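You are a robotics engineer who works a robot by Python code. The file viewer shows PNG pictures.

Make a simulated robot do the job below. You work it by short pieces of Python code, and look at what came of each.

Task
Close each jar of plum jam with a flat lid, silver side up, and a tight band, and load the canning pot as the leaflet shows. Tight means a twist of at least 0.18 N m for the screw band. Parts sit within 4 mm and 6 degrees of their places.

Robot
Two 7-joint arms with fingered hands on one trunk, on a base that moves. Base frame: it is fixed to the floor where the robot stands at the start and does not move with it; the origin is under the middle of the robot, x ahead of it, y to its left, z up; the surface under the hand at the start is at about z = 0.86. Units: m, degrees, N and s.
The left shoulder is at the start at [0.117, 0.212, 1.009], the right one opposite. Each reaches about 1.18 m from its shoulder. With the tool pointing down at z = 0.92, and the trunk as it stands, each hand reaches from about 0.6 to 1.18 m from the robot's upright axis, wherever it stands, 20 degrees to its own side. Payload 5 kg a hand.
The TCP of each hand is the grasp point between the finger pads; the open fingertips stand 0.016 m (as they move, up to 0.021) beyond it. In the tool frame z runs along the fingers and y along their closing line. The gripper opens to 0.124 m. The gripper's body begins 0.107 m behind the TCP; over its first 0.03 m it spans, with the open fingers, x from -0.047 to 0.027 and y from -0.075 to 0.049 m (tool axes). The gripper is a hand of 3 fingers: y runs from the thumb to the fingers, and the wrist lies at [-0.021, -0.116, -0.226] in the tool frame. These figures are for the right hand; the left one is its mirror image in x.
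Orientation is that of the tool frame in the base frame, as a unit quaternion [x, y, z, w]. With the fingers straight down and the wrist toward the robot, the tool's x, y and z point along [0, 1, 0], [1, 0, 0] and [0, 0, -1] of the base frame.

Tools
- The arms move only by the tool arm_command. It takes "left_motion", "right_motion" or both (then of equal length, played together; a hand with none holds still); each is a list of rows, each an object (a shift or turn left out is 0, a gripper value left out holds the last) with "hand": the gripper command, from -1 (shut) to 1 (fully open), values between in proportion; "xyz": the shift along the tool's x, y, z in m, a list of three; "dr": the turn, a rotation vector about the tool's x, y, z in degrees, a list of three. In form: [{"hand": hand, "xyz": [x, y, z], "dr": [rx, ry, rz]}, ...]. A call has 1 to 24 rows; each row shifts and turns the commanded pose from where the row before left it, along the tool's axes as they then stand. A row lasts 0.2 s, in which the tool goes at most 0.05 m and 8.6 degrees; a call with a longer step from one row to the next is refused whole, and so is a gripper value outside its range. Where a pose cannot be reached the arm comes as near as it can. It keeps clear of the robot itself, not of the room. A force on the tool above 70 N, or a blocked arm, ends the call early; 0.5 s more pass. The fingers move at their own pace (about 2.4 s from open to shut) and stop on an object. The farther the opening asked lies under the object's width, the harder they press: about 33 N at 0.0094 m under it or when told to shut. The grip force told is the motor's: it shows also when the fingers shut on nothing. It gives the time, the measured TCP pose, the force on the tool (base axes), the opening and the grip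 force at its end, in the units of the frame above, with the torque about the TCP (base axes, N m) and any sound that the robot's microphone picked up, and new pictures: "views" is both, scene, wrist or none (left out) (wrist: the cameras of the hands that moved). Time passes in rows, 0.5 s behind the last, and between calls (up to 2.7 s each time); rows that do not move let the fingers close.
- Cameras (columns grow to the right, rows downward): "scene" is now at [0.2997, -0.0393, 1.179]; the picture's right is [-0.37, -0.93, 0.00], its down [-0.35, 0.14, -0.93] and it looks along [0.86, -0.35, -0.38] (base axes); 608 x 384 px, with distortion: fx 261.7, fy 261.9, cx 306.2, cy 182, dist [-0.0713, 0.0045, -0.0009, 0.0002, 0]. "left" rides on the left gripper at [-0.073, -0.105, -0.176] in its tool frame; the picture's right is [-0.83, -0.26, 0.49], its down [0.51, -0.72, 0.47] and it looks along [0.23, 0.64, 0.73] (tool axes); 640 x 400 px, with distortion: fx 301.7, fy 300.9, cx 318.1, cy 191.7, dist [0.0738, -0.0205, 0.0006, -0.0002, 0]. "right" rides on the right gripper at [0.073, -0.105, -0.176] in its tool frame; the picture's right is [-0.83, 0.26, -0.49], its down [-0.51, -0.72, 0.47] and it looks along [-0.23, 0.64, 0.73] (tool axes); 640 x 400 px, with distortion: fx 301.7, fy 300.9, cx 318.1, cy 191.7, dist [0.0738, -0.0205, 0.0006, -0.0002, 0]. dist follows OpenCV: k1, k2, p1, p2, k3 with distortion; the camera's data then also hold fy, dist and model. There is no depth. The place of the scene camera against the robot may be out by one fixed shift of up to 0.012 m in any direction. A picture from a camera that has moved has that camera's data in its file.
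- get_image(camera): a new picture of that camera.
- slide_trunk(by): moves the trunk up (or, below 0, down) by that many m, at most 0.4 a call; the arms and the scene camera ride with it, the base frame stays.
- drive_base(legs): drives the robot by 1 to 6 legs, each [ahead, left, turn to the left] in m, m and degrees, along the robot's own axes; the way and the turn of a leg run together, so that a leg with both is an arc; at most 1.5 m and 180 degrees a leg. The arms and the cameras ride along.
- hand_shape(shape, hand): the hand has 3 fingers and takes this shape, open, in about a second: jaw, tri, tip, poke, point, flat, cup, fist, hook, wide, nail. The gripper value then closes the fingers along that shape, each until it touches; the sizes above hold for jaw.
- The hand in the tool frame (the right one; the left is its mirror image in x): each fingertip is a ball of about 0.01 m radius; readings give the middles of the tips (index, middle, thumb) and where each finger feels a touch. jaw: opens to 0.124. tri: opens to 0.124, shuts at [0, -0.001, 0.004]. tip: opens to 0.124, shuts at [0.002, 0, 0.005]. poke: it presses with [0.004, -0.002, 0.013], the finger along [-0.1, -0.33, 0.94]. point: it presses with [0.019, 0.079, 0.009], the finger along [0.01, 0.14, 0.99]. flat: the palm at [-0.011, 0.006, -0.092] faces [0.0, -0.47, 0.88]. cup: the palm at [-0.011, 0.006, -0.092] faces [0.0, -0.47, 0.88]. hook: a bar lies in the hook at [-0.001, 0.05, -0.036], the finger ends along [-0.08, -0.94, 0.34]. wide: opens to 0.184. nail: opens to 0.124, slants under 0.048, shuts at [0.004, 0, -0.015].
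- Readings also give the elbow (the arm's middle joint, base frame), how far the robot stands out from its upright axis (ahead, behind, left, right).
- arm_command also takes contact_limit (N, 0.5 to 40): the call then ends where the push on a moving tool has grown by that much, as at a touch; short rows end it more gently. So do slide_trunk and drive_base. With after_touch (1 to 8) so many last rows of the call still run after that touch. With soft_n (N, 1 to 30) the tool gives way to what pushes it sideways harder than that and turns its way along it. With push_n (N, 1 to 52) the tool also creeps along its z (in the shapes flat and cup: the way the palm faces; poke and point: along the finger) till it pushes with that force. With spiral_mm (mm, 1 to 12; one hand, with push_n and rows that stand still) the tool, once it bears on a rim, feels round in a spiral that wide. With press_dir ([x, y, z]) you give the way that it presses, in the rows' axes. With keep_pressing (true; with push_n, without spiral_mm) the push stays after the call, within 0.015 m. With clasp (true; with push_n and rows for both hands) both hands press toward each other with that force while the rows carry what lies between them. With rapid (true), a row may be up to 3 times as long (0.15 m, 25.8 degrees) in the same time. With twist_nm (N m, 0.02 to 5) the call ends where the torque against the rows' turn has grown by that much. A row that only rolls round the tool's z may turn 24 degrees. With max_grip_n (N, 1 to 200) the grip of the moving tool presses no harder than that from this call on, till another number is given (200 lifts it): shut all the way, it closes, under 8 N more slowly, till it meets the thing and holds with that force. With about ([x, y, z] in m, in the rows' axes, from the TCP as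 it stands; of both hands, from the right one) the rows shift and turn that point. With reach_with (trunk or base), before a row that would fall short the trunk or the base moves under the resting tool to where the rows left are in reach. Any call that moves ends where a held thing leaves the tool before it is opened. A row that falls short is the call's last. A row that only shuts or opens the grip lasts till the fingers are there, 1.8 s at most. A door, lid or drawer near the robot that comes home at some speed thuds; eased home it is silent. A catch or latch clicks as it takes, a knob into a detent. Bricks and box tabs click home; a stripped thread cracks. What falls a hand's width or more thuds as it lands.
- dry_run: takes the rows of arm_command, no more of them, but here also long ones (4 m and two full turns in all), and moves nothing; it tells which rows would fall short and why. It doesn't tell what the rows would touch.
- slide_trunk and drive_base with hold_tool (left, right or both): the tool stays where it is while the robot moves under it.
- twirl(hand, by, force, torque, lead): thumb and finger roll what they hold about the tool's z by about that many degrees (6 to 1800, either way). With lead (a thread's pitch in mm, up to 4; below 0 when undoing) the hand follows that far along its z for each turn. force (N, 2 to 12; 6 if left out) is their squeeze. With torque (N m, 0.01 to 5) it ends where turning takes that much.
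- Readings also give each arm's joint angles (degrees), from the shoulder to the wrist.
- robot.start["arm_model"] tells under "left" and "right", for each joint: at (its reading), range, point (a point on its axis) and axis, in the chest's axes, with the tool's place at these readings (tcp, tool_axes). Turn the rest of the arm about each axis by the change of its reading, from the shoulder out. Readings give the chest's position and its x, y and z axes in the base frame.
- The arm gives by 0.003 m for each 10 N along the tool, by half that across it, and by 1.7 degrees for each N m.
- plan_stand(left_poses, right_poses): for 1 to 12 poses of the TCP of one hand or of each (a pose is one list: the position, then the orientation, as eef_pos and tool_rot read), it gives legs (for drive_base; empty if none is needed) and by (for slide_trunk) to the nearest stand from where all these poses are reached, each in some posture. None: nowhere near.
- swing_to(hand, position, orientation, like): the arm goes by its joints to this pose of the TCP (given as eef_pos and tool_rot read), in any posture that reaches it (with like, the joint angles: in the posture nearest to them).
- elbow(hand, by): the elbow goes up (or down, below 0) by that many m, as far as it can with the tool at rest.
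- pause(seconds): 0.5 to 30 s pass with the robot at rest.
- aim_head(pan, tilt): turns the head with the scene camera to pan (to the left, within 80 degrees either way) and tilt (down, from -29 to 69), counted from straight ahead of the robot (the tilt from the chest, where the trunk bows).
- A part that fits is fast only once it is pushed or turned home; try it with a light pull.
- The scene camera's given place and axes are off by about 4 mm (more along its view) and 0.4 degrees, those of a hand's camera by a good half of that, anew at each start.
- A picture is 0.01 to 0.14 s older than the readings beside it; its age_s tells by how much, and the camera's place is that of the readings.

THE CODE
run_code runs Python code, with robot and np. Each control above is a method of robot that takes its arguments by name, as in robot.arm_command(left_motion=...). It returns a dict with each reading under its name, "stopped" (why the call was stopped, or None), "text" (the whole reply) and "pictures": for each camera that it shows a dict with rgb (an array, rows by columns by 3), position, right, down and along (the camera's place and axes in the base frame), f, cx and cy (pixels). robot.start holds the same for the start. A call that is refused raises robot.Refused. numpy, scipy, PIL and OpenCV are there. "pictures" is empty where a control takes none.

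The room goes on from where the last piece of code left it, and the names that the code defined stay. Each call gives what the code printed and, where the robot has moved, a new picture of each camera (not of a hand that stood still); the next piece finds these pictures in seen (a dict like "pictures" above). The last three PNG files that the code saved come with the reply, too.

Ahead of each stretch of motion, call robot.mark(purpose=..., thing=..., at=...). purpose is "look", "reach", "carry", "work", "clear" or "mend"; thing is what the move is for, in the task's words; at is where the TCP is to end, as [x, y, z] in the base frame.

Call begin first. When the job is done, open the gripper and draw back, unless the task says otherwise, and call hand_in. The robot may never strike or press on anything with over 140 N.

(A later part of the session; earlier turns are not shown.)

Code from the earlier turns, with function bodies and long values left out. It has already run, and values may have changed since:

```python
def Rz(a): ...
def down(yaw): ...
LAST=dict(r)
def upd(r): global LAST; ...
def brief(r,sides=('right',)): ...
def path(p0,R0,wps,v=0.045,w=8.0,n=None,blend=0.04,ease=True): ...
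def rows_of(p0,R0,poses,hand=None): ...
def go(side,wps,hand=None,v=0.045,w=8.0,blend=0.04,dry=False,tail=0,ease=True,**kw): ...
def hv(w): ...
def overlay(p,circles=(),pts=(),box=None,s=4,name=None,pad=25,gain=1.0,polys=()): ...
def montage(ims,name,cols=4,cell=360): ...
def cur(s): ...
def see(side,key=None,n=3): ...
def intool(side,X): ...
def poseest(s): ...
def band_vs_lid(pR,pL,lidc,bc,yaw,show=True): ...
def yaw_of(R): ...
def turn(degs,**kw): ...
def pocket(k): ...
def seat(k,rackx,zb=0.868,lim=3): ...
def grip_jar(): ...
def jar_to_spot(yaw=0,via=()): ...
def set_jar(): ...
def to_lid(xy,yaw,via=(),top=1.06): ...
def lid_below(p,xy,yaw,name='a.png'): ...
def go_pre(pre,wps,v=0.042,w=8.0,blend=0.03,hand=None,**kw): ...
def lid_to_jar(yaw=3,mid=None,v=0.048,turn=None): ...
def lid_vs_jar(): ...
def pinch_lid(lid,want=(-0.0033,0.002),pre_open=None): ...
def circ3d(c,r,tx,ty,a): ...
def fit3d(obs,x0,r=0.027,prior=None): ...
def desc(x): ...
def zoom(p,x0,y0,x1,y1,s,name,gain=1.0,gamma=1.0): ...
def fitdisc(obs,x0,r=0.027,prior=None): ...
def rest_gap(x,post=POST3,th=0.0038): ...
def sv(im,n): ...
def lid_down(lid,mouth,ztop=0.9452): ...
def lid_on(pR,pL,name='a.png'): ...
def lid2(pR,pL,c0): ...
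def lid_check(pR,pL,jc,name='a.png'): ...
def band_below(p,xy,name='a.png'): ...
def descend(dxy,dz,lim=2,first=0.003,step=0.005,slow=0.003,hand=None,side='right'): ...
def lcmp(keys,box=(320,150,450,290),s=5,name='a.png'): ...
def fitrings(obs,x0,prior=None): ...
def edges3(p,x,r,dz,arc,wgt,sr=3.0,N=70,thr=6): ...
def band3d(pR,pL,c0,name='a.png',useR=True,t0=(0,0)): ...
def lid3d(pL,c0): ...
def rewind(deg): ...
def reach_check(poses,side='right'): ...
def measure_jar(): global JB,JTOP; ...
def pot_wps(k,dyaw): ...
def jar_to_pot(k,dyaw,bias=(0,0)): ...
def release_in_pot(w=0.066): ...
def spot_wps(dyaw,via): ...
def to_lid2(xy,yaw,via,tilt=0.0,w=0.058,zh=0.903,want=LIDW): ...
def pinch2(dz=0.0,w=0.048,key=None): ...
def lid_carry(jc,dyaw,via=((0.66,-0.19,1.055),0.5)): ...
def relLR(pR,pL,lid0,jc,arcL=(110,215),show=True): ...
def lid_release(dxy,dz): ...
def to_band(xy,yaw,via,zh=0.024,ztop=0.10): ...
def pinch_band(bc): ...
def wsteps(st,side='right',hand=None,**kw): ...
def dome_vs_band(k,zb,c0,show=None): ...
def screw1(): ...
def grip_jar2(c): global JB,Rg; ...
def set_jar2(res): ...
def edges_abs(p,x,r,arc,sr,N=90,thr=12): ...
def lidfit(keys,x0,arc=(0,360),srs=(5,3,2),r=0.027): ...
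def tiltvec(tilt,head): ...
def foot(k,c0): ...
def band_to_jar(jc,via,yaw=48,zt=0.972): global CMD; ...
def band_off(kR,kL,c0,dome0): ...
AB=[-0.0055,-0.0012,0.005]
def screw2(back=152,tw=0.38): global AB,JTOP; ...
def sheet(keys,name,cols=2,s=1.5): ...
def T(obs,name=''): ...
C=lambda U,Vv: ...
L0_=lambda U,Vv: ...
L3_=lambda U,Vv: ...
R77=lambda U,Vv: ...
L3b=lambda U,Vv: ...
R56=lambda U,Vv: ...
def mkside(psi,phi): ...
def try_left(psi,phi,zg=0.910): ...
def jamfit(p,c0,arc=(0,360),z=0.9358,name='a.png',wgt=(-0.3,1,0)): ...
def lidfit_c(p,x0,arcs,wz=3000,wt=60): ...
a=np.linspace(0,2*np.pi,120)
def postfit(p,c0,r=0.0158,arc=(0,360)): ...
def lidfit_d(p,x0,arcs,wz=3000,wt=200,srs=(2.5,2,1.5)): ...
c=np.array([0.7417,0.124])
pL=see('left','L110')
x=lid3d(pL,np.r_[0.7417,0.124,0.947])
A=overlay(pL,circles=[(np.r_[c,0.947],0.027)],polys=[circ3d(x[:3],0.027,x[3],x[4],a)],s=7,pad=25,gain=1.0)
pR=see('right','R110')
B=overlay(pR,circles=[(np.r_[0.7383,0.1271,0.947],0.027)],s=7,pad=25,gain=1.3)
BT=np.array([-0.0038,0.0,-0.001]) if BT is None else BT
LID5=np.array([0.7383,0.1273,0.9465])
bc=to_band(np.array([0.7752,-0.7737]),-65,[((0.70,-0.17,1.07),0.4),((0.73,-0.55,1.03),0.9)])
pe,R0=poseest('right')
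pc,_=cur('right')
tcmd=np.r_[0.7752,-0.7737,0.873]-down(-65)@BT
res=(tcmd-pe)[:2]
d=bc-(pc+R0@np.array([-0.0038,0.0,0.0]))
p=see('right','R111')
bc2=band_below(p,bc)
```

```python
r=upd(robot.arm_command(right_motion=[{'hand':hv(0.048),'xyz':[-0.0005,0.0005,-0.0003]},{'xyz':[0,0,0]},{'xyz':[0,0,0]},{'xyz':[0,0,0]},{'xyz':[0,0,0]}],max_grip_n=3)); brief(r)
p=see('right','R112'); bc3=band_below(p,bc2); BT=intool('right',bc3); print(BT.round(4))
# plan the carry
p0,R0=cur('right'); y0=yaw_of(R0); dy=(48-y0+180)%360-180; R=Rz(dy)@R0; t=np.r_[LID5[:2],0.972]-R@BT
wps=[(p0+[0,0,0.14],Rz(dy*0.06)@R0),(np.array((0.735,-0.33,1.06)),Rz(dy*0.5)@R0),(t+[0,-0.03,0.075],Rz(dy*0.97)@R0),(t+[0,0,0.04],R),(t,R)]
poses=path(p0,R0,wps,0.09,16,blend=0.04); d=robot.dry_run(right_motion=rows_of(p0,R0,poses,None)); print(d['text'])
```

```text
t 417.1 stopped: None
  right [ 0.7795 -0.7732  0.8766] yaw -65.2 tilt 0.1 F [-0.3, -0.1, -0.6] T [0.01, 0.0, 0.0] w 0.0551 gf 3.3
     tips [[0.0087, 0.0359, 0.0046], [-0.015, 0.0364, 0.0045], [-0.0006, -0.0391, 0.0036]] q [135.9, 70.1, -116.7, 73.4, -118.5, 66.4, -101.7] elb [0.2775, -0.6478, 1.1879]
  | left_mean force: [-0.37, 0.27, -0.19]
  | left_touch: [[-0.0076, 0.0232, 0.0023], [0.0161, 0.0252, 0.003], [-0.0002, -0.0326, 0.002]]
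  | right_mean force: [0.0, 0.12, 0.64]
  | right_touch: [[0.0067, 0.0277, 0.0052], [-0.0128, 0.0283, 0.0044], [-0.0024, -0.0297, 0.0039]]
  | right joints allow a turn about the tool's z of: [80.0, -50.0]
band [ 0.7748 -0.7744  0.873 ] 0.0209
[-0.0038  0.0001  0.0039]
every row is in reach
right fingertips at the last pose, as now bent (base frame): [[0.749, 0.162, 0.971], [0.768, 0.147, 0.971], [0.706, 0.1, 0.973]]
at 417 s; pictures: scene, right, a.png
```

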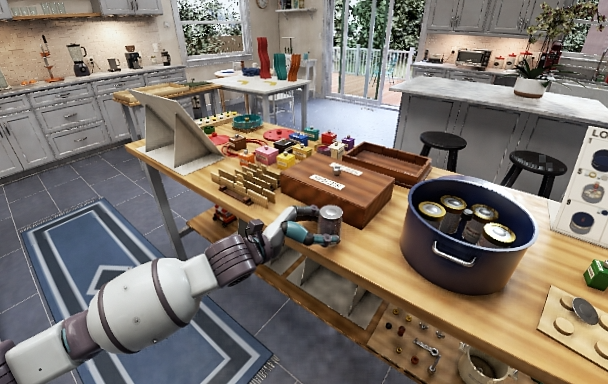

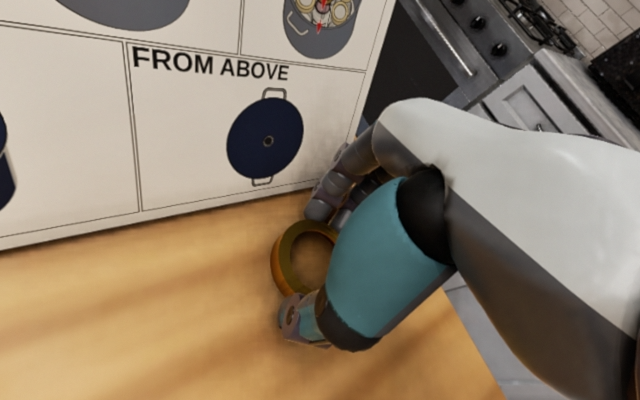

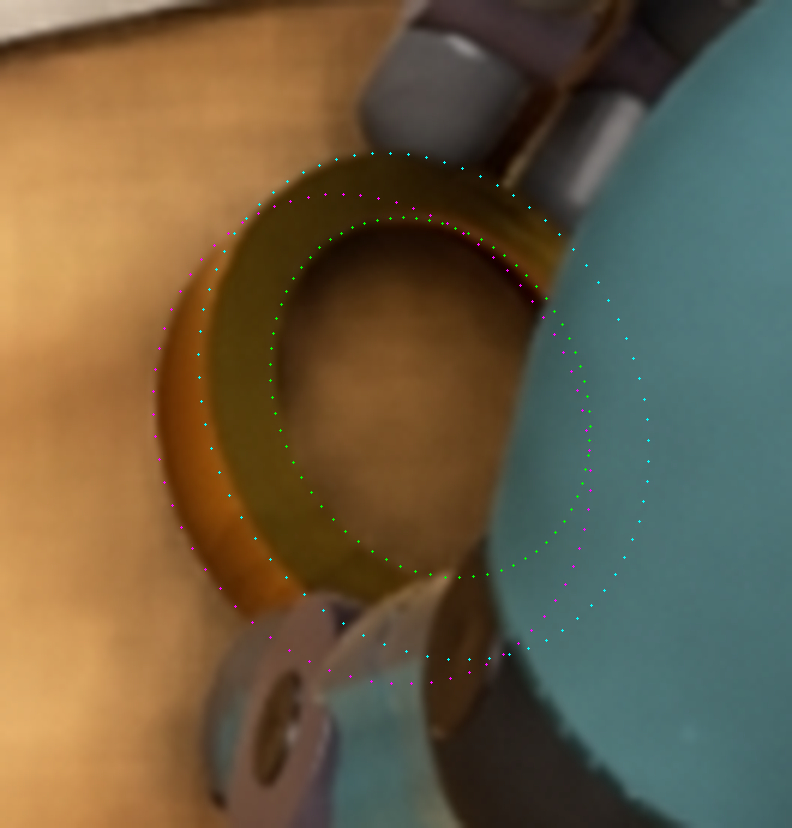

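```python
BT=np.array([-0.0044,0.0,0.0038])
r=band_to_jar(np.array([0.7390,0.1265]),[((0.735,-0.33,1.06),0.5)])
pR=see('right','R113'); pL=see('left','L113'); p0,R0=cur('right')
l1,b1=band_vs_lid(pR,pL,LID5,p0+R0@BT,yaw_of(R0))
```

```text
25 rows
every row is in reach
right fingertips at the last pose, as now bent (base frame): [[0.75, 0.161, 0.995], [0.768, 0.146, 0.995], [0.706, 0.099, 0.997]]
t 423.3 stopped: None
  right [0.7339 0.132  0.9782] yaw 48.2 tilt 0.3 F [-0.1, -1.0, -0.9] T [-0.03, -0.04, -0.04] w 0.0543 gf 2.7
     tips [[0.0087, 0.0359, 0.0046], [-0.015, 0.0364, 0.0045], [-0.0006, -0.0391, 0.0036]] q [135.6, 25.2, -101.3, 101.9, -100.1, 50.0, -144.4] elb [0.5244, -0.3851, 1.2561]
  | left_touch: [[-0.0082, 0.0231, 0.004], [0.0169, 0.0253, 0.0033], [-0.0001, -0.0336, 0.0021]]
  | right_touch: [[0.0075, 0.028, 0.0048], [-0.0132, 0.0285, 0.0049], [-0.0021, -0.0304, 0.004]]
  | right joints allow a turn about the tool's z of: [350.0, -10.0]
res [ 0.002  -0.003  -0.0024]
R lid [0.7374 0.1278 0.9465 0.027 ] 0.23 band [0.737  0.1303 0.9744 0.0214] 0.13  band-lid [-0.0004  0.0024]
L lid [0.7405 0.1244 0.9465 0.027 ] 0.35 [0.7374 0.1265 0.948  0.027 ] 0.24
at 423 s; pictures: scene, right, a.png
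```

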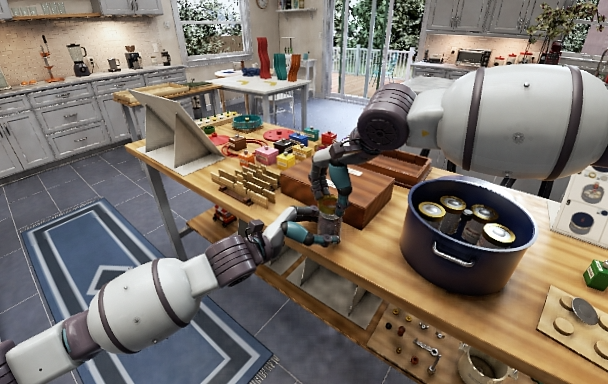

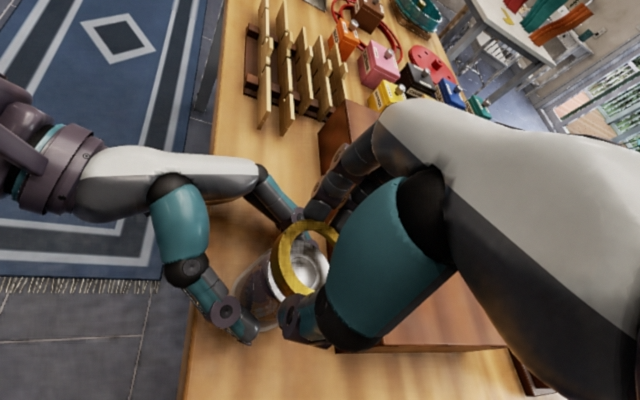

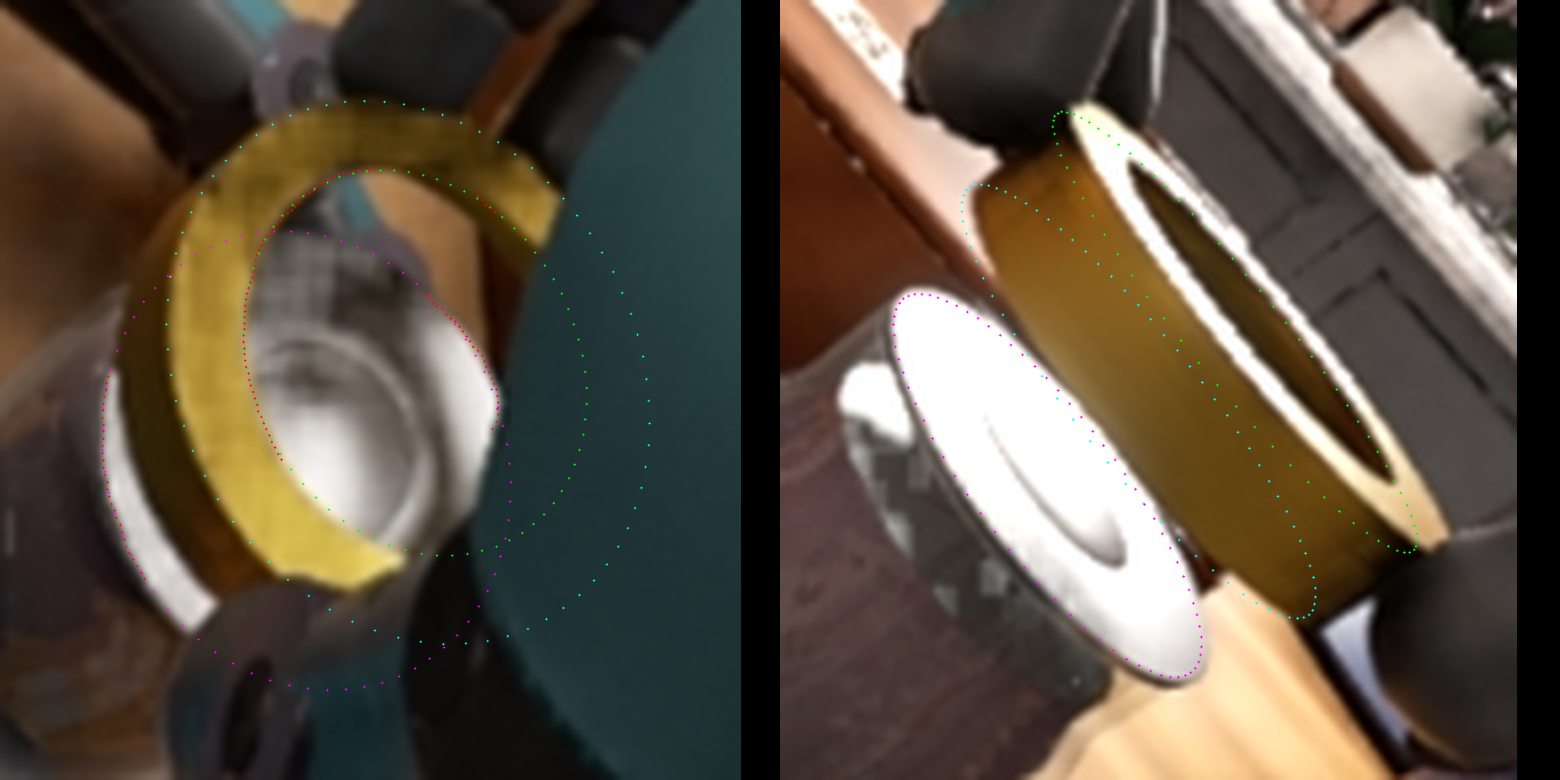

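```python
r=wsteps([[-0.0008,-0.0003,-0.004],[0,0,-0.005],[0,0,-0.002]])
pR=see('right','R114'); pL=see('left','L114'); p0,R0=cur('right')
off,xb=band_off('R114','L114',p0+R0@BT,l1)
```

```text
t 424.8 stopped: None
  right [0.732  0.1286 0.9658] yaw 47.9 tilt 0.1 F [-0.2, 0.5, -0.2] T [0.0, 0.02, 0.01] w 0.0543 gf 2.9
     tips [[0.0087, 0.0359, 0.0046], [-0.015, 0.0364, 0.0045], [-0.0006, -0.0391, 0.0036]] q [134.9, 25.6, -101.7, 102.6, -101.5, 49.6, -143.6] elb [0.5229, -0.3861, 1.2526]
  | left_touch: [[-0.0081, 0.0227, 0.0039], [0.0175, 0.0243, 0.0026], [-0.0001, -0.0329, 0.0016]]
  | right_touch: [[0.0069, 0.0274, 0.0058], [-0.0123, 0.0276, 0.0049], [-0.0024, -0.0301, 0.0034]]
  | right joints allow a turn about the tool's z of: [350.0, -10.0]
[70, 70, 70] 0.32 ('centre', array([0.7331, 0.126 , 0.9661]), 'tilt 1.3 downhill heading -19.0', 'low z 0.9654 high z 0.9667')
bottom centre [0.7328 0.1261 0.9533]
band [0.7335 0.1262 0.9661] dome [0.7388 0.1275 0.9465] 0.4 60 band bottom-dome [-0.0056 -0.0012]
at 425 s; pictures: scene, right, b.png, a.png
```

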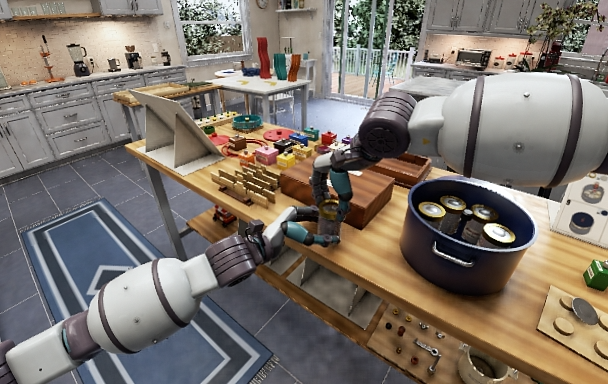

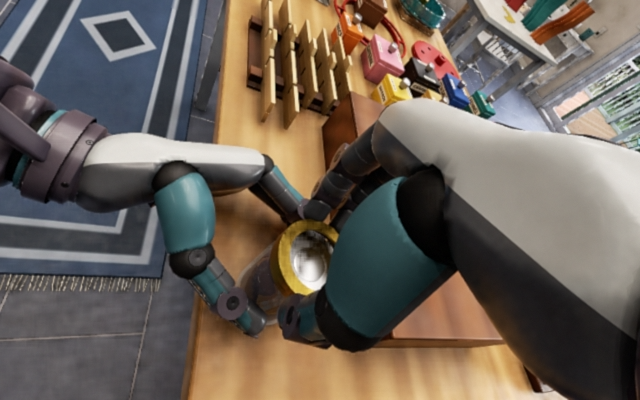

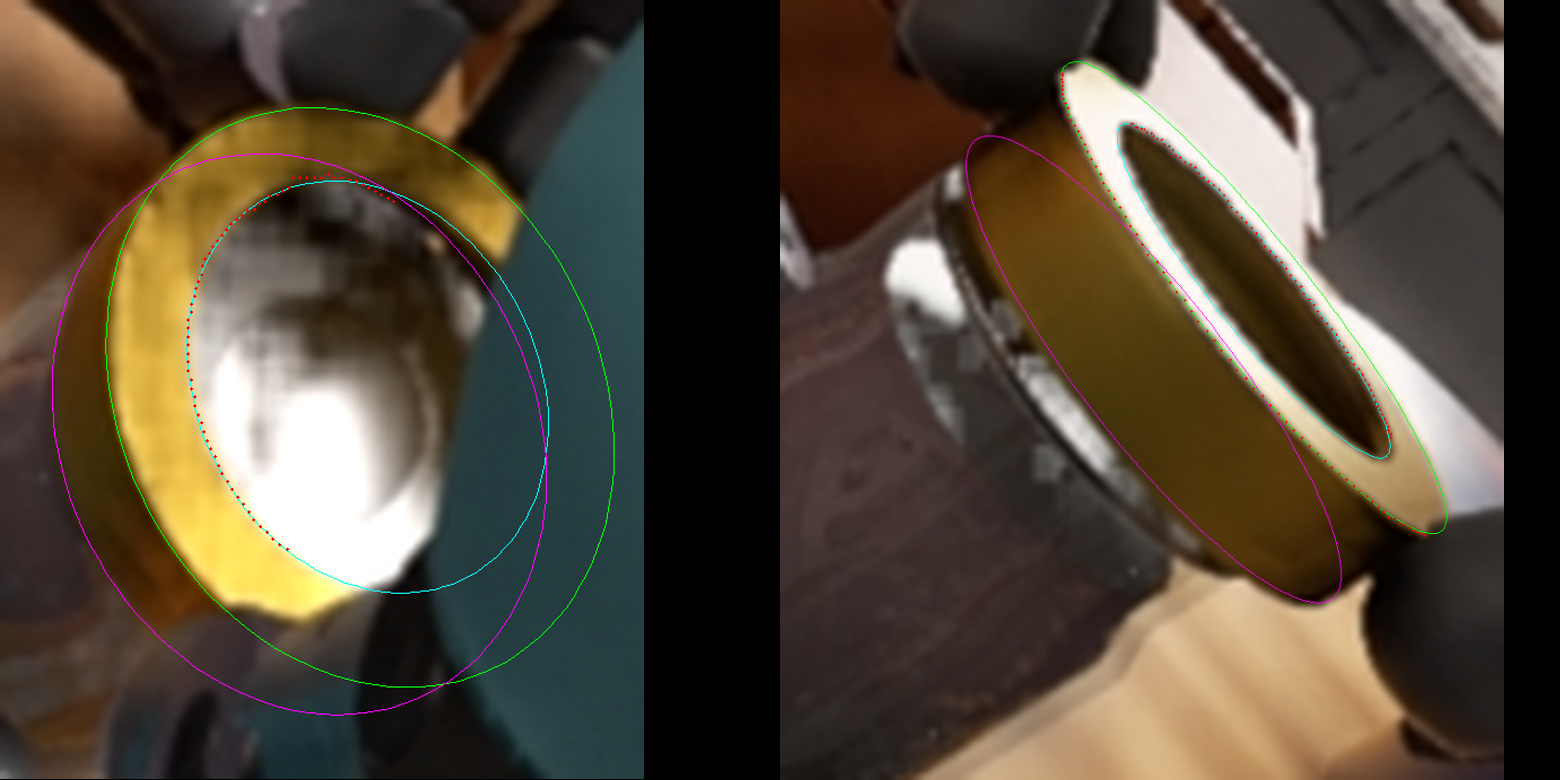

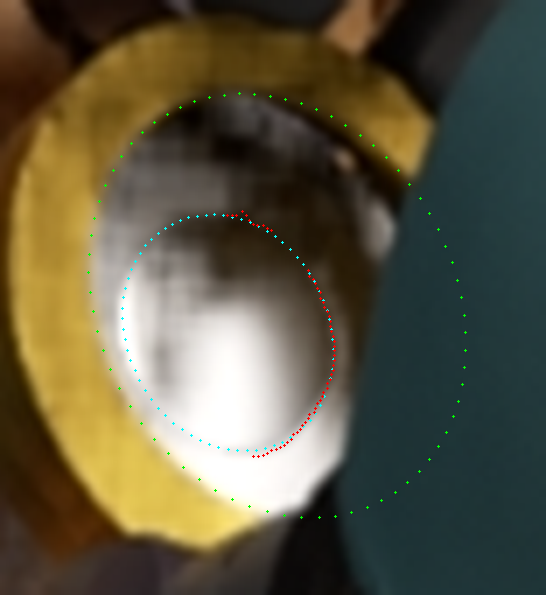

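```python
r=wsteps([[0.003,0.0007,-0.001],[0.0018,0.0003,-0.002]])
pR=see('right','R115'); pL=see('left','L115')
off,xb=band_off('R115','L115',xb[:3]+[0.0048,0.001,-0.003],np.array([0.7388,0.1275]))
```

```text
t 425.4 stopped: None
  right [0.7362 0.1306 0.9631] yaw 47.9 tilt 0.2 F [0.0, 0.6, 0.2] T [0.02, 0.04, 0.01] w 0.0543 gf 3.3
     tips [[0.0087, 0.0359, 0.0046], [-0.015, 0.0364, 0.0045], [-0.0006, -0.0391, 0.0036]] q [134.5, 25.3, -101.7, 101.9, -101.4, 49.4, -144.1] elb [0.5261, -0.3868, 1.2481]
  | left_touch: [[-0.0074, 0.0226, 0.005], [0.0176, 0.0252, 0.0029], [-0.0001, -0.0321, 0.0023]]
  | right_touch: [[0.0073, 0.0284, 0.0049], [-0.0127, 0.0284, 0.0043], [-0.0014, -0.0306, 0.0043]]
  | right joints allow a turn about the tool's z of: [350.0, -10.0]
[69, 70, 69] 0.38 ('centre', array([0.7367, 0.1266, 0.962 ]), 'tilt 1.5 downhill heading -12.9', 'low z 0.9613 high z 0.9627')
bottom centre [0.7364 0.1267 0.9492]
band [0.7368 0.1265 0.962 ] dome [0.7374 0.1265 0.9465] 0.28 70 band bottom-dome [-0.0008  0.    ]
at 425 s; pictures: scene, right, b.png, a.png
```

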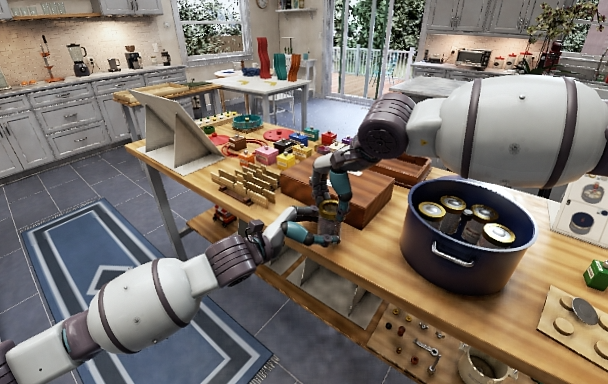

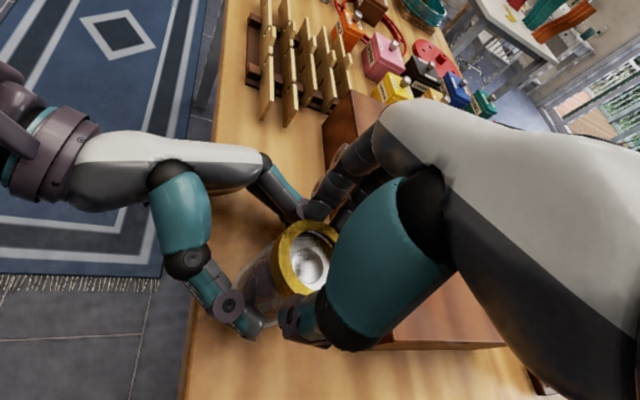

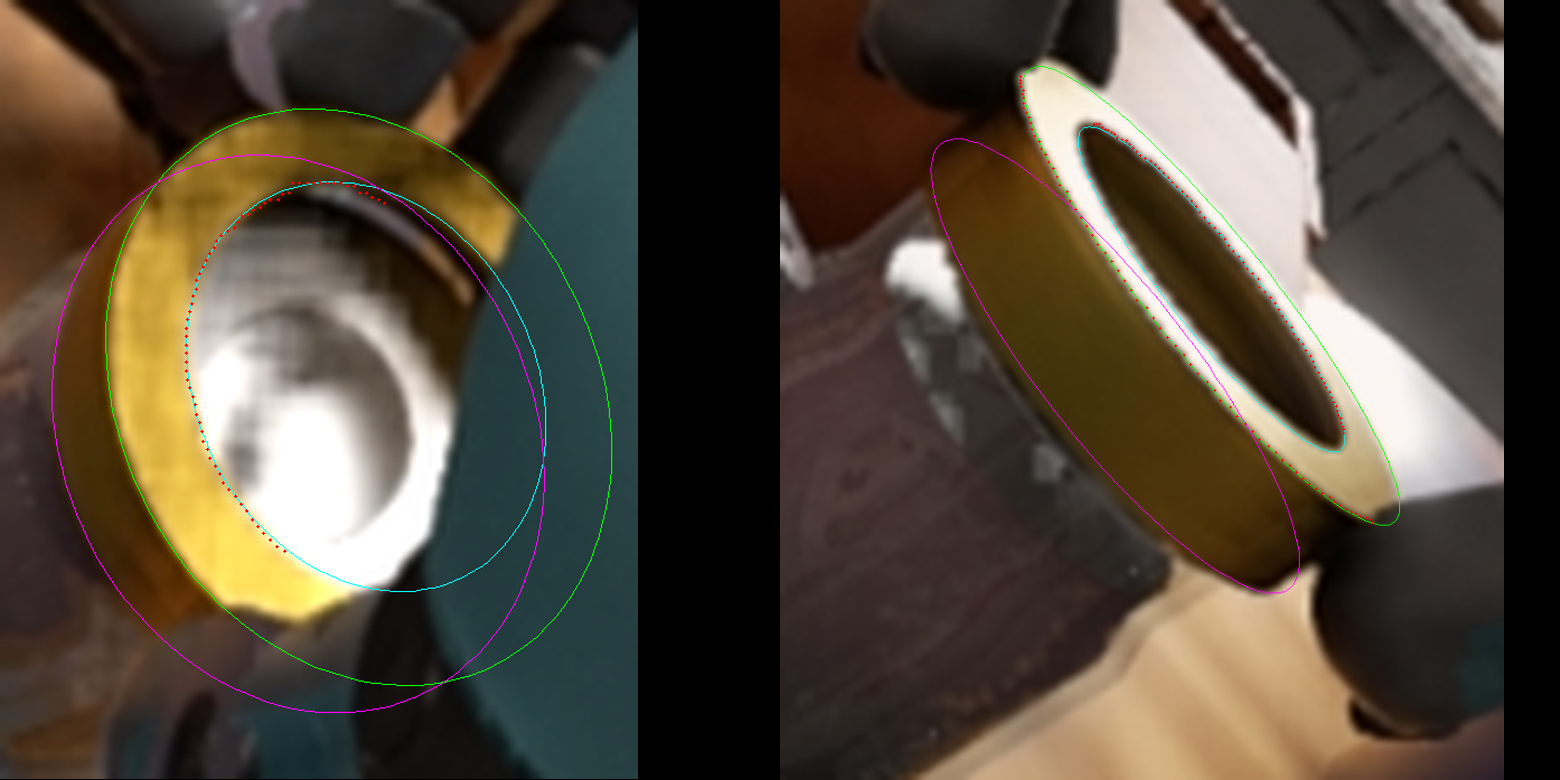

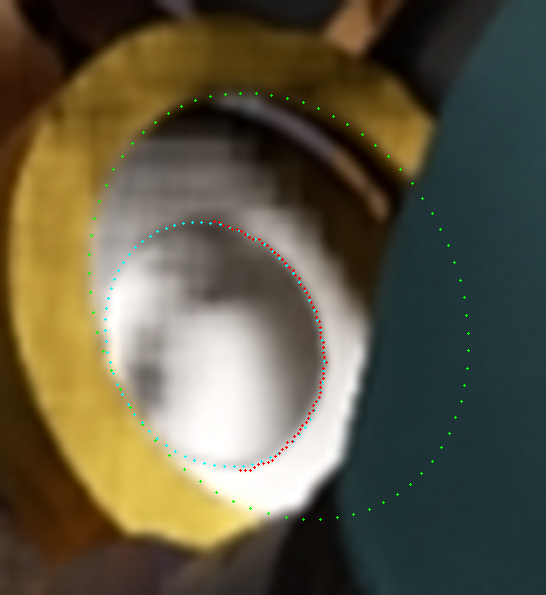

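```python
r=wsteps([[0.0005,0,-0.001],[0,0,-0.002],[0,0,-0.002],[0,0,-0.002],[0,0,-0.0015],[0,0,-0.0015]],contact_limit=2)
pR=see('right','R116'); pL=see('left','L116')
xb2=band3d(pR,pL,np.r_[0.7372,0.1266,0.962-(0.9631-r['right_eef_pos'][2])]); print(intool('right',xb2[:3]).round(4))
```

```text
t 427.0 stopped: stopped in row 6 (right hand): the force on the tool changed by as much as was asked; the commanded pose now lies on the row's line, as far along as the tool got
  right [0.7356 0.1297 0.9573] yaw 47.9 tilt 0.2 F [0.7, 0.9, -2.0] T [0.04, -0.01, -0.02] w 0.0542 gf 2.8
     tips [[0.0087, 0.0359, 0.0046], [-0.0149, 0.0362, 0.0049], [-0.0006, -0.0391, 0.0036]] q [134.1, 25.3, -101.9, 101.9, -102.1, 49.1, -143.9] elb [0.5244, -0.386, 1.2434]
  | left_touch: [[-0.0079, 0.0242, 0.0048], [0.0163, 0.0248, 0.0029], [0.0002, -0.0339, 0.0028]]
  | right_touch: [[0.0064, 0.0283, 0.0045], [-0.013, 0.0281, 0.0049], [-0.0007, -0.03, 0.0034]]
  | right joints allow a turn about the tool's z of: [350.0, -10.0]
  | stopped in row 6 (right hand): the force on the tool changed by as much as was asked; the commanded pose now lies on the row's line, as far along as the tool got
[70, 70, 70] 0.27 ('centre', array([0.7371, 0.1271, 0.9552]), 'tilt 0.8 downhill heading -2.0', 'low z 0.9548 high z 0.9556')
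bottom centre [0.7369 0.1271 0.9424]
[-0.0019 -0.002   0.0013]
at 427 s; pictures: scene, right, a.png
```

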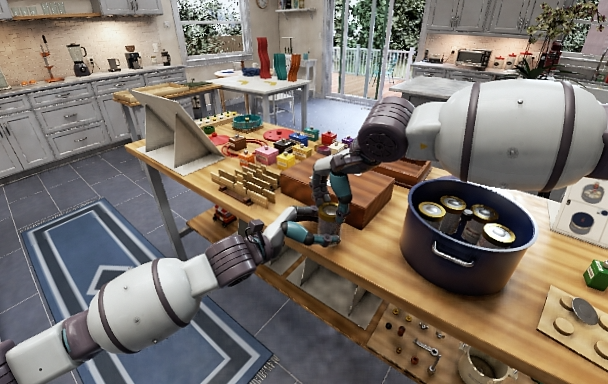

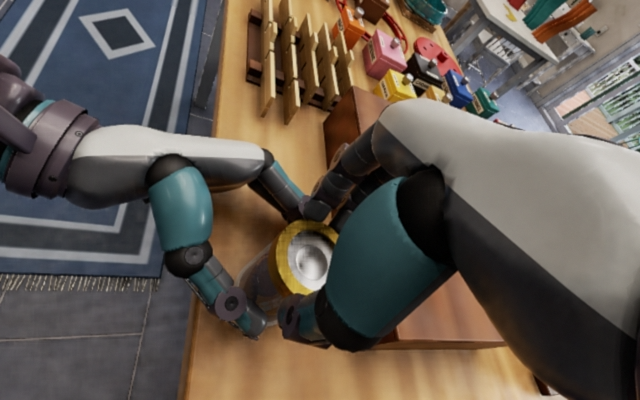

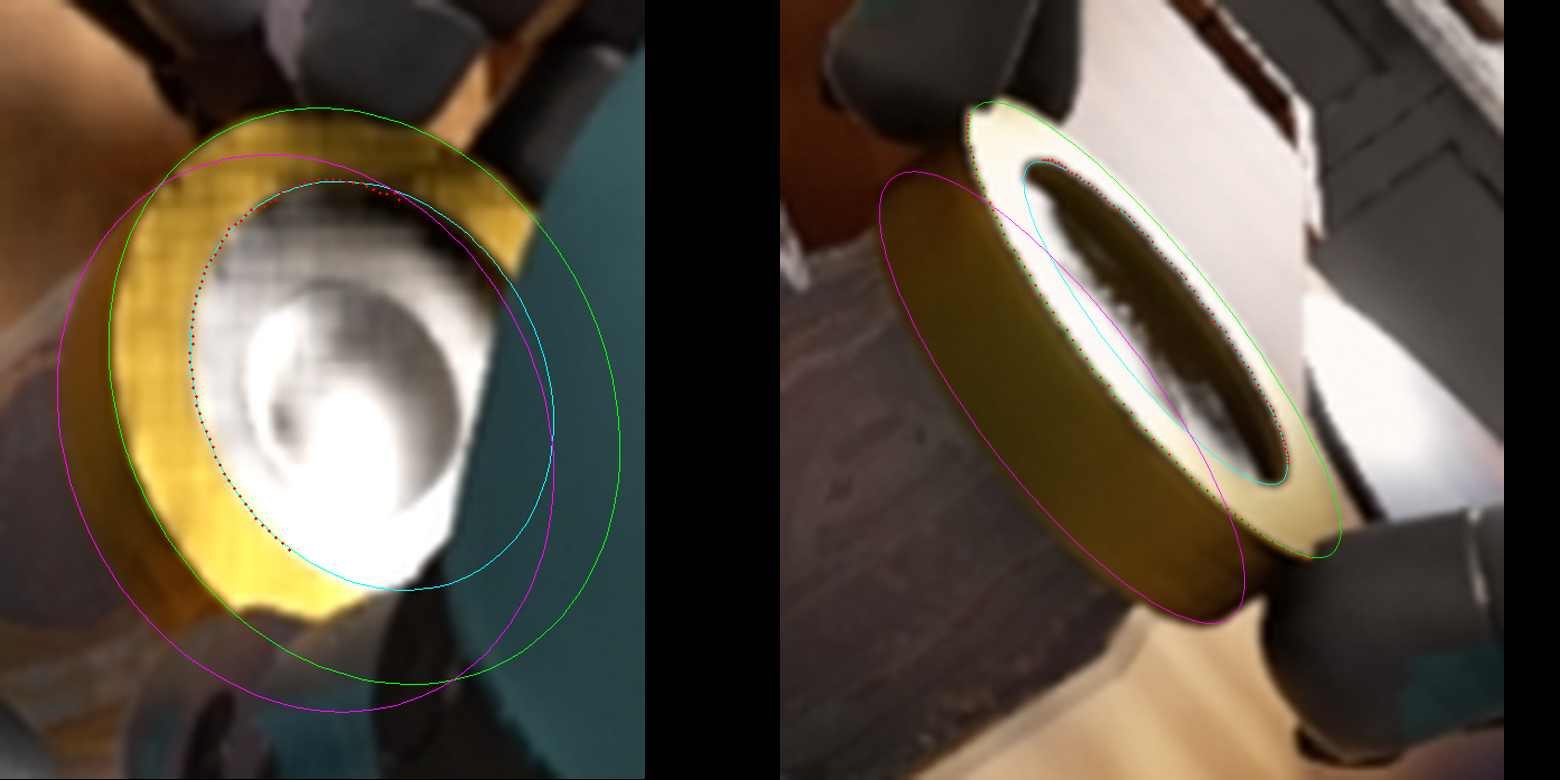

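```python
print(AB); AB=[-0.0036,-0.0007,0.005]
r=screw1()
```

```text
[-0.004438494837927064, -0.000989408240641233, 0.005]
t 428.2 stopped: None
  right [0.7354 0.1302 0.9527] yaw 47.9 tilt 0.1 F [-1.6, -0.2, 2.4] T [0.02, 0.0, -0.04] w 0.0543 gf 2.1
     tips [[0.0078, 0.0354, 0.005], [-0.0149, 0.0362, 0.0049], [0.0007, -0.0401, 0.0035]] q [133.8, 25.2, -102.0, 101.9, -102.6, 49.0, -143.6] elb [0.5251, -0.3844, 1.2424]
  | left_touch: [[-0.0086, 0.0239, 0.0043], [0.0156, 0.0257, 0.0034], [-0.0008, -0.0322, 0.003]]
  | right_touch: [[0.0061, 0.0278, 0.0045], [-0.013, 0.0284, 0.0052], [-0.0012, -0.0311, 0.0036]]
  | right joints allow a turn about the tool's z of: [350.0, -10.0]
t 429.0 stopped: None
  right [0.7355 0.1303 0.9523] yaw 47.9 tilt 0.1 F [-3.1, -0.7, 3.7] T [0.0, 0.04, -0.02] w 0.0518 gf 14.1
     tips [[0.008, 0.0337, 0.0053], [-0.0161, 0.0356, 0.0053], [0.0, -0.0377, 0.0037]] q [133.7, 25.2, -102.0, 101.9, -102.5, 49.0, -143.6] elb [0.5262, -0.3835, 1.2418]
  left [0.7419 0.1278 0.8928] yaw 23.7 tilt 76.8 F [2.0, -0.6, 0.6] T [0.0, 0.05, -0.01] w 0.0495 gf 13.4
     tips [[-0.0081, 0.03, 0.0047], [0.015, 0.0317, 0.0043], [0.0001, -0.0401, 0.004]] q [48.9, 49.6, -31.0, 120.1, -162.3, 26.2, -63.7] elb [0.2063, 0.5608, 0.8587]
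  | left_mean force: [1.02, -0.05, 0.33]
  | left_touch: [[-0.008, 0.0241, 0.0026], [0.0148, 0.0248, 0.0026], [0.0002, -0.033, 0.0027]]
  | right_mean force: [-1.83, -0.47, 3.2]
  | right_touch: [[0.0069, 0.0284, 0.0047], [-0.0131, 0.0277, 0.0044], [-0.0011, -0.0311, 0.0048]]
  | left joints allow a turn about the tool's z of: [140.0, -360.0]
  | right joints allow a turn about the tool's z of: [350.0, -10.0]
t 434.1 stopped: None
  right [0.7367 0.1297 0.9499] yaw 70.3 tilt 0.4 F [0.1, 0.3, 1.7] T [0.03, 0.0, 0.07] w 0.0513 gf 14.1
     tips [[0.0089, 0.0348, 0.0047], [-0.0161, 0.0356, 0.0053], [0.0014, -0.0372, 0.0024]] q [151.4, 17.1, -127.6, 96.2, -51.6, 25.5, 164.3] elb [0.502, -0.3243, 1.3659]
  left [0.7416 0.1279 0.8929] yaw 23.7 tilt 77.0 F [1.1, -0.8, -0.1] T [0.08, -0.05, -0.04] w 0.0494 gf 14.0
     tips [[-0.0082, 0.0301, 0.0046], [0.0154, 0.0315, 0.0043], [-0.0015, -0.0396, 0.0035]] q [48.8, 49.6, -31.0, 120.1, -162.4, 26.0, -63.8] elb [0.2063, 0.5608, 0.8587]
  | left_touch: [[-0.0075, 0.0237, 0.0034], [0.0162, 0.0248, 0.0029], [-0.0001, -0.032, 0.0022]]
  | right_touch: [[0.007, 0.0273, 0.0049], [-0.0119, 0.0278, 0.0058], [-0.0006, -0.0296, 0.0024]]
  | right joints allow a turn about the tool's z of: [10.0, -350.0]
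axis [0.7391 0.1277 0.9448]
at 434 s; pictures: scene, right
```

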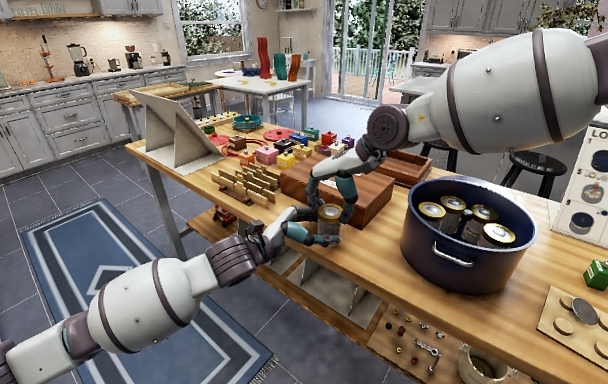

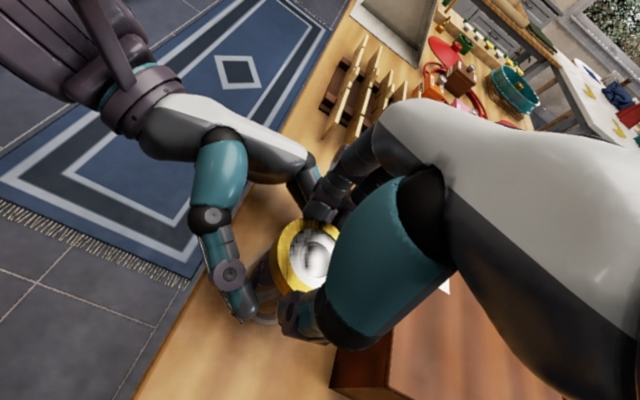

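```python
r=screw2(220,tw=0.38)
```

```text
t 438.4 stopped: None
  right [0.742  0.1278 0.9486] yaw -69.9 tilt 0.3 F [0.5, -0.1, -0.7] T [-0.01, 0.01, 0.01] w 0.072 gf 0.1
     tips [[0.0091, 0.047, 0.0055], [-0.0164, 0.0465, 0.0056], [0.0005, -0.048, 0.0042]] q [141.4, -0.9, -112.7, 82.2, -87.7, 102.2, -33.5] elb [0.5406, -0.1707, 1.3027]
  | left_touch: [[-0.0086, 0.0241, 0.0031], [0.016, 0.0246, 0.0027], [-0.0001, -0.0323, 0.0018]]
  | right joints allow a turn about the tool's z of: [230.0, -130.0]
axis [0.7382 0.1269 0.9442]
in tool [-0.005  -0.0039 -0.0001] 0.14
t 440.4 stopped: None
  right [0.7396 0.1298 0.9466] yaw -70.0 tilt 0.3 F [0.7, -0.5, 0.6] T [-0.02, 0.02, 0.0] w 0.0516 gf 14.2
     tips [[0.0088, 0.0331, 0.0052], [-0.0157, 0.0363, 0.0057], [-0.0005, -0.0379, 0.0044]] q [141.3, -1.2, -112.7, 82.2, -87.6, 102.2, -33.1] elb [0.5408, -0.1693, 1.3031]
  | left_touch: [[-0.0083, 0.0225, 0.0032], [0.0162, 0.0247, 0.0027], [0.0, -0.033, 0.0028]]
  | right_touch: [[0.006, 0.0281, 0.0052], [-0.0128, 0.0289, 0.0044], [0.0001, -0.0301, 0.0031]]
  | right joints allow a turn about the tool's z of: [230.0, -130.0]
t 443.9 stopped: stopped in row 14 (right hand): the torque grew by the amount asked; the commanded pose is now the measured one
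  right [0.7329 0.1263 0.9465] yaw 157.8 tilt 0.2 F [1.1, 0.2, 0.8] T [0.04, 0.08, 0.25] w 0.0507 gf 13.9
     tips [[0.0099, 0.0336, 0.0051], [-0.016, 0.0348, 0.0053], [-0.0007, -0.038, 0.0026]] q [130.6, 6.7, -103.7, 62.5, -41.1, 92.2, 74.4] elb [0.5624, -0.2335, 1.2222]
  left [0.7396 0.1271 0.8934] yaw 22.8 tilt 76.9 F [-1.0, -0.8, 0.9] T [-0.01, -0.04, -0.19] w 0.0492 gf 13.8
     tips [[-0.0086, 0.0294, 0.0044], [0.0154, 0.0315, 0.0043], [0.0, -0.0402, 0.0032]] q [49.3, 50.5, -31.7, 119.9, -161.3, 25.0, -64.0] elb [0.207, 0.5689, 0.865]
  | left_touch: [[-0.0076, 0.0245, 0.0033], [0.0161, 0.0248, 0.0026], [-0.001, -0.0324, 0.0023]]
  | right_touch: [[0.0065, 0.0269, 0.0056], [-0.013, 0.0275, 0.0041], [0.0, -0.0305, 0.0029]]
  | right joints allow a turn about the tool's z of: [100.0, -260.0]
  | stopped in row 14 (right hand): the torque grew by the amount asked; the commanded pose is now the measured one
axis [0.7356 0.1299 0.9409]
at 444 s; pictures: scene, right, b.png
```

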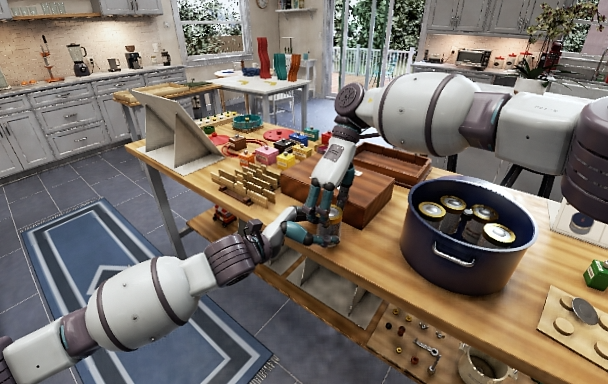

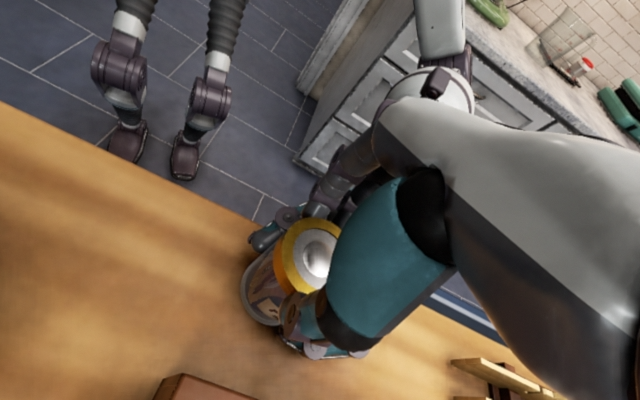

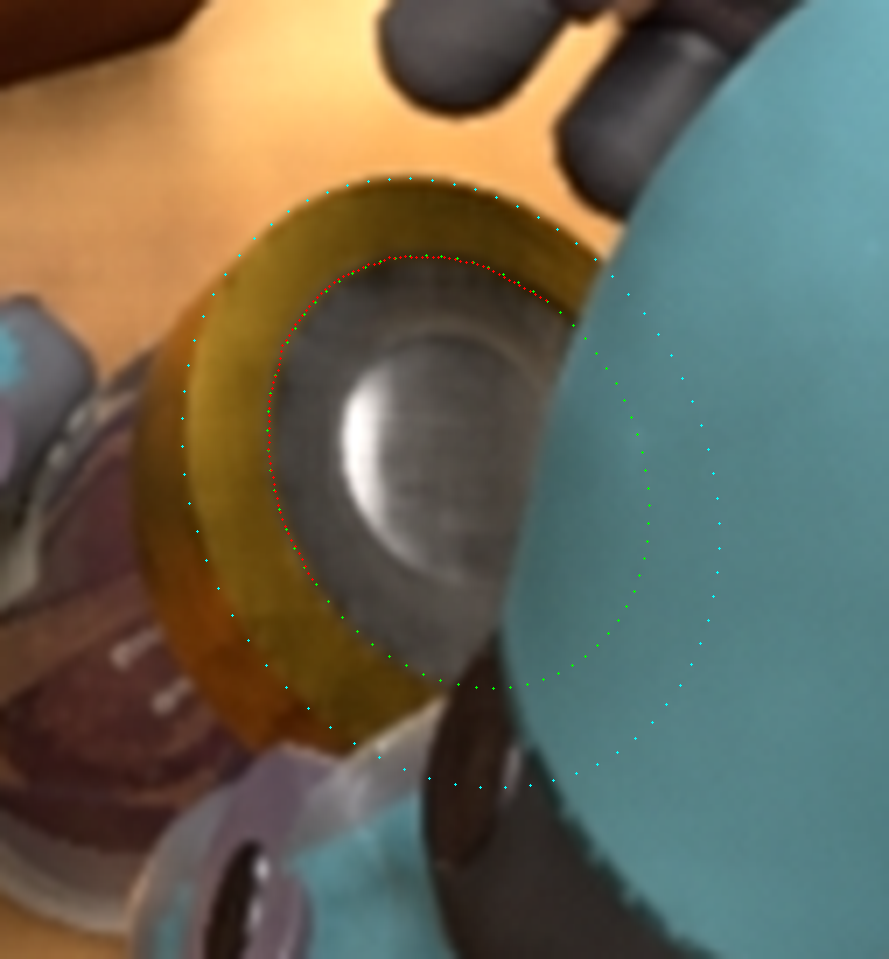

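```python
r=turn([1.5,1.5,1,0,0],twist_nm=0.16)
```

```text
t 445.7 stopped: None
  right [0.7328 0.1259 0.9465] yaw 154.2 tilt 0.1 F [-0.1, -0.7, -0.6] T [-0.05, 0.02, 0.37] w 0.0505 gf 13.8
     tips [[0.0083, 0.0343, 0.0049], [-0.016, 0.0348, 0.0053], [-0.0012, -0.0391, 0.0024]] q [130.7, 7.6, -103.7, 63.6, -40.6, 90.0, 77.5] elb [0.5616, -0.2433, 1.2198]
  left [0.7395 0.127  0.8934] yaw 22.7 tilt 77.0 F [-0.4, -0.4, 0.2] T [-0.02, 0.05, -0.35] w 0.0495 gf 14.5
     tips [[-0.008, 0.0305, 0.0044], [0.0153, 0.0318, 0.0043], [0.0, -0.0402, 0.0032]] q [49.5, 50.7, -31.9, 119.9, -160.9, 24.9, -64.1] elb [0.2099, 0.569, 0.8654]
  | left_mean force: [-0.68, -0.41, 0.18]
  | left_touch: [[-0.0081, 0.0245, 0.0033], [0.0155, 0.0249, 0.0023], [0.0002, -0.0321, 0.0022]]
  | right_mean force: [0.12, -0.55, 0.2]
  | right_touch: [[0.0064, 0.027, 0.0048], [-0.0131, 0.0277, 0.0043], [-0.001, -0.0304, 0.0029]]
  | right joints allow a turn about the tool's z of: [100.0, -270.0]
axis [0.7366 0.1293 0.941 ]
at 446 s; pictures: scene, right
```

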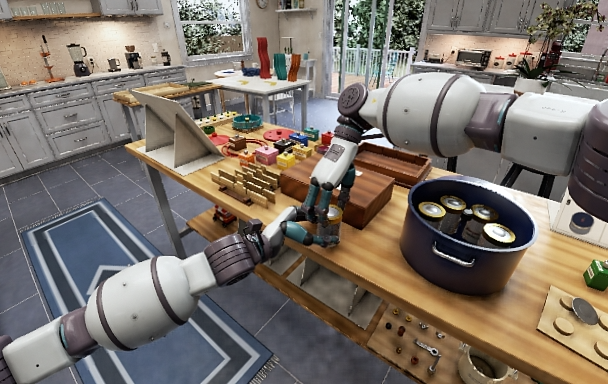

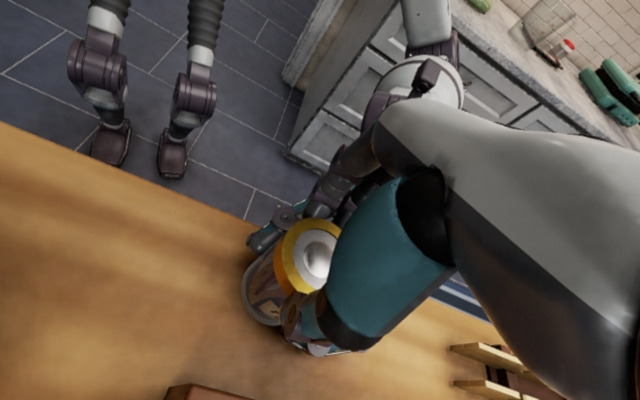

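```python
robot.mark(purpose='clear',thing='closed jar of plum jam',at=[float(v) for v in LAST['left_eef_pos']])
r=upd(robot.arm_command(left_motion=[{'hand':hv(0.085)}])); brief(r,('right','left'))
measure_jar()
wps,t=pot_wps(4,88); d=go('right',wps,v=0.045,dry=True); print(t.round(4),[pocket(k).round(4) for k in range(6)])
```

```text
t 447.3 stopped: None
  right [0.7331 0.1262 0.9465] yaw 153.6 tilt 0.1 F [1.1, -0.2, 0.6] T [-0.01, 0.01, -0.04] w 0.0505 gf 13.6
     tips [[0.0076, 0.0343, 0.0048], [-0.0165, 0.0345, 0.0048], [0.0034, -0.0383, 0.0031]] q [130.7, 7.8, -103.7, 63.8, -40.6, 89.5, 78.0] elb [0.5605, -0.2416, 1.2208]
  left [0.74   0.1273 0.8935] yaw 23.3 tilt 77.0 F [-0.3, 0.4, 0.6] T [-0.04, -0.02, 0.02] w 0.0846 gf 0.0
     tips [[-0.0088, 0.0508, 0.0047], [0.0158, 0.0519, 0.0047], [-0.0003, -0.0542, 0.0026]] q [49.1, 50.2, -31.3, 120.1, -161.7, 25.5, -63.9] elb [0.2063, 0.5653, 0.8607]
  | left_mean force: [-0.56, -0.37, -0.04]
  | right_mean force: [1.16, 0.15, 0.21]
  | right_touch: [[0.0059, 0.0279, 0.0055], [-0.0134, 0.0269, 0.0039], [0.0034, -0.03, 0.0042]]
  | left joints allow a turn about the tool's z of: [140.0, -360.0]
top [0.7369 0.1289 0.9482] 0.12 JB [-0.003  -0.0008  0.0869]
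17 rows
every row is in reach
right fingertips at the last pose, as now bent (base frame): [[0.719, -0.152, 0.985], [0.698, -0.141, 0.985], [0.749, -0.087, 0.986]]
[ 0.7315 -0.1185  0.9919] [array([ 0.7553, -0.236 ]), array([ 0.8244, -0.2209]), array([ 0.8459, -0.1535]), array([ 0.7983, -0.1012]), array([ 0.7292, -0.1163]), array([ 0.7077, -0.1837])]
at 447 s; pictures: scene, left, b.png
```

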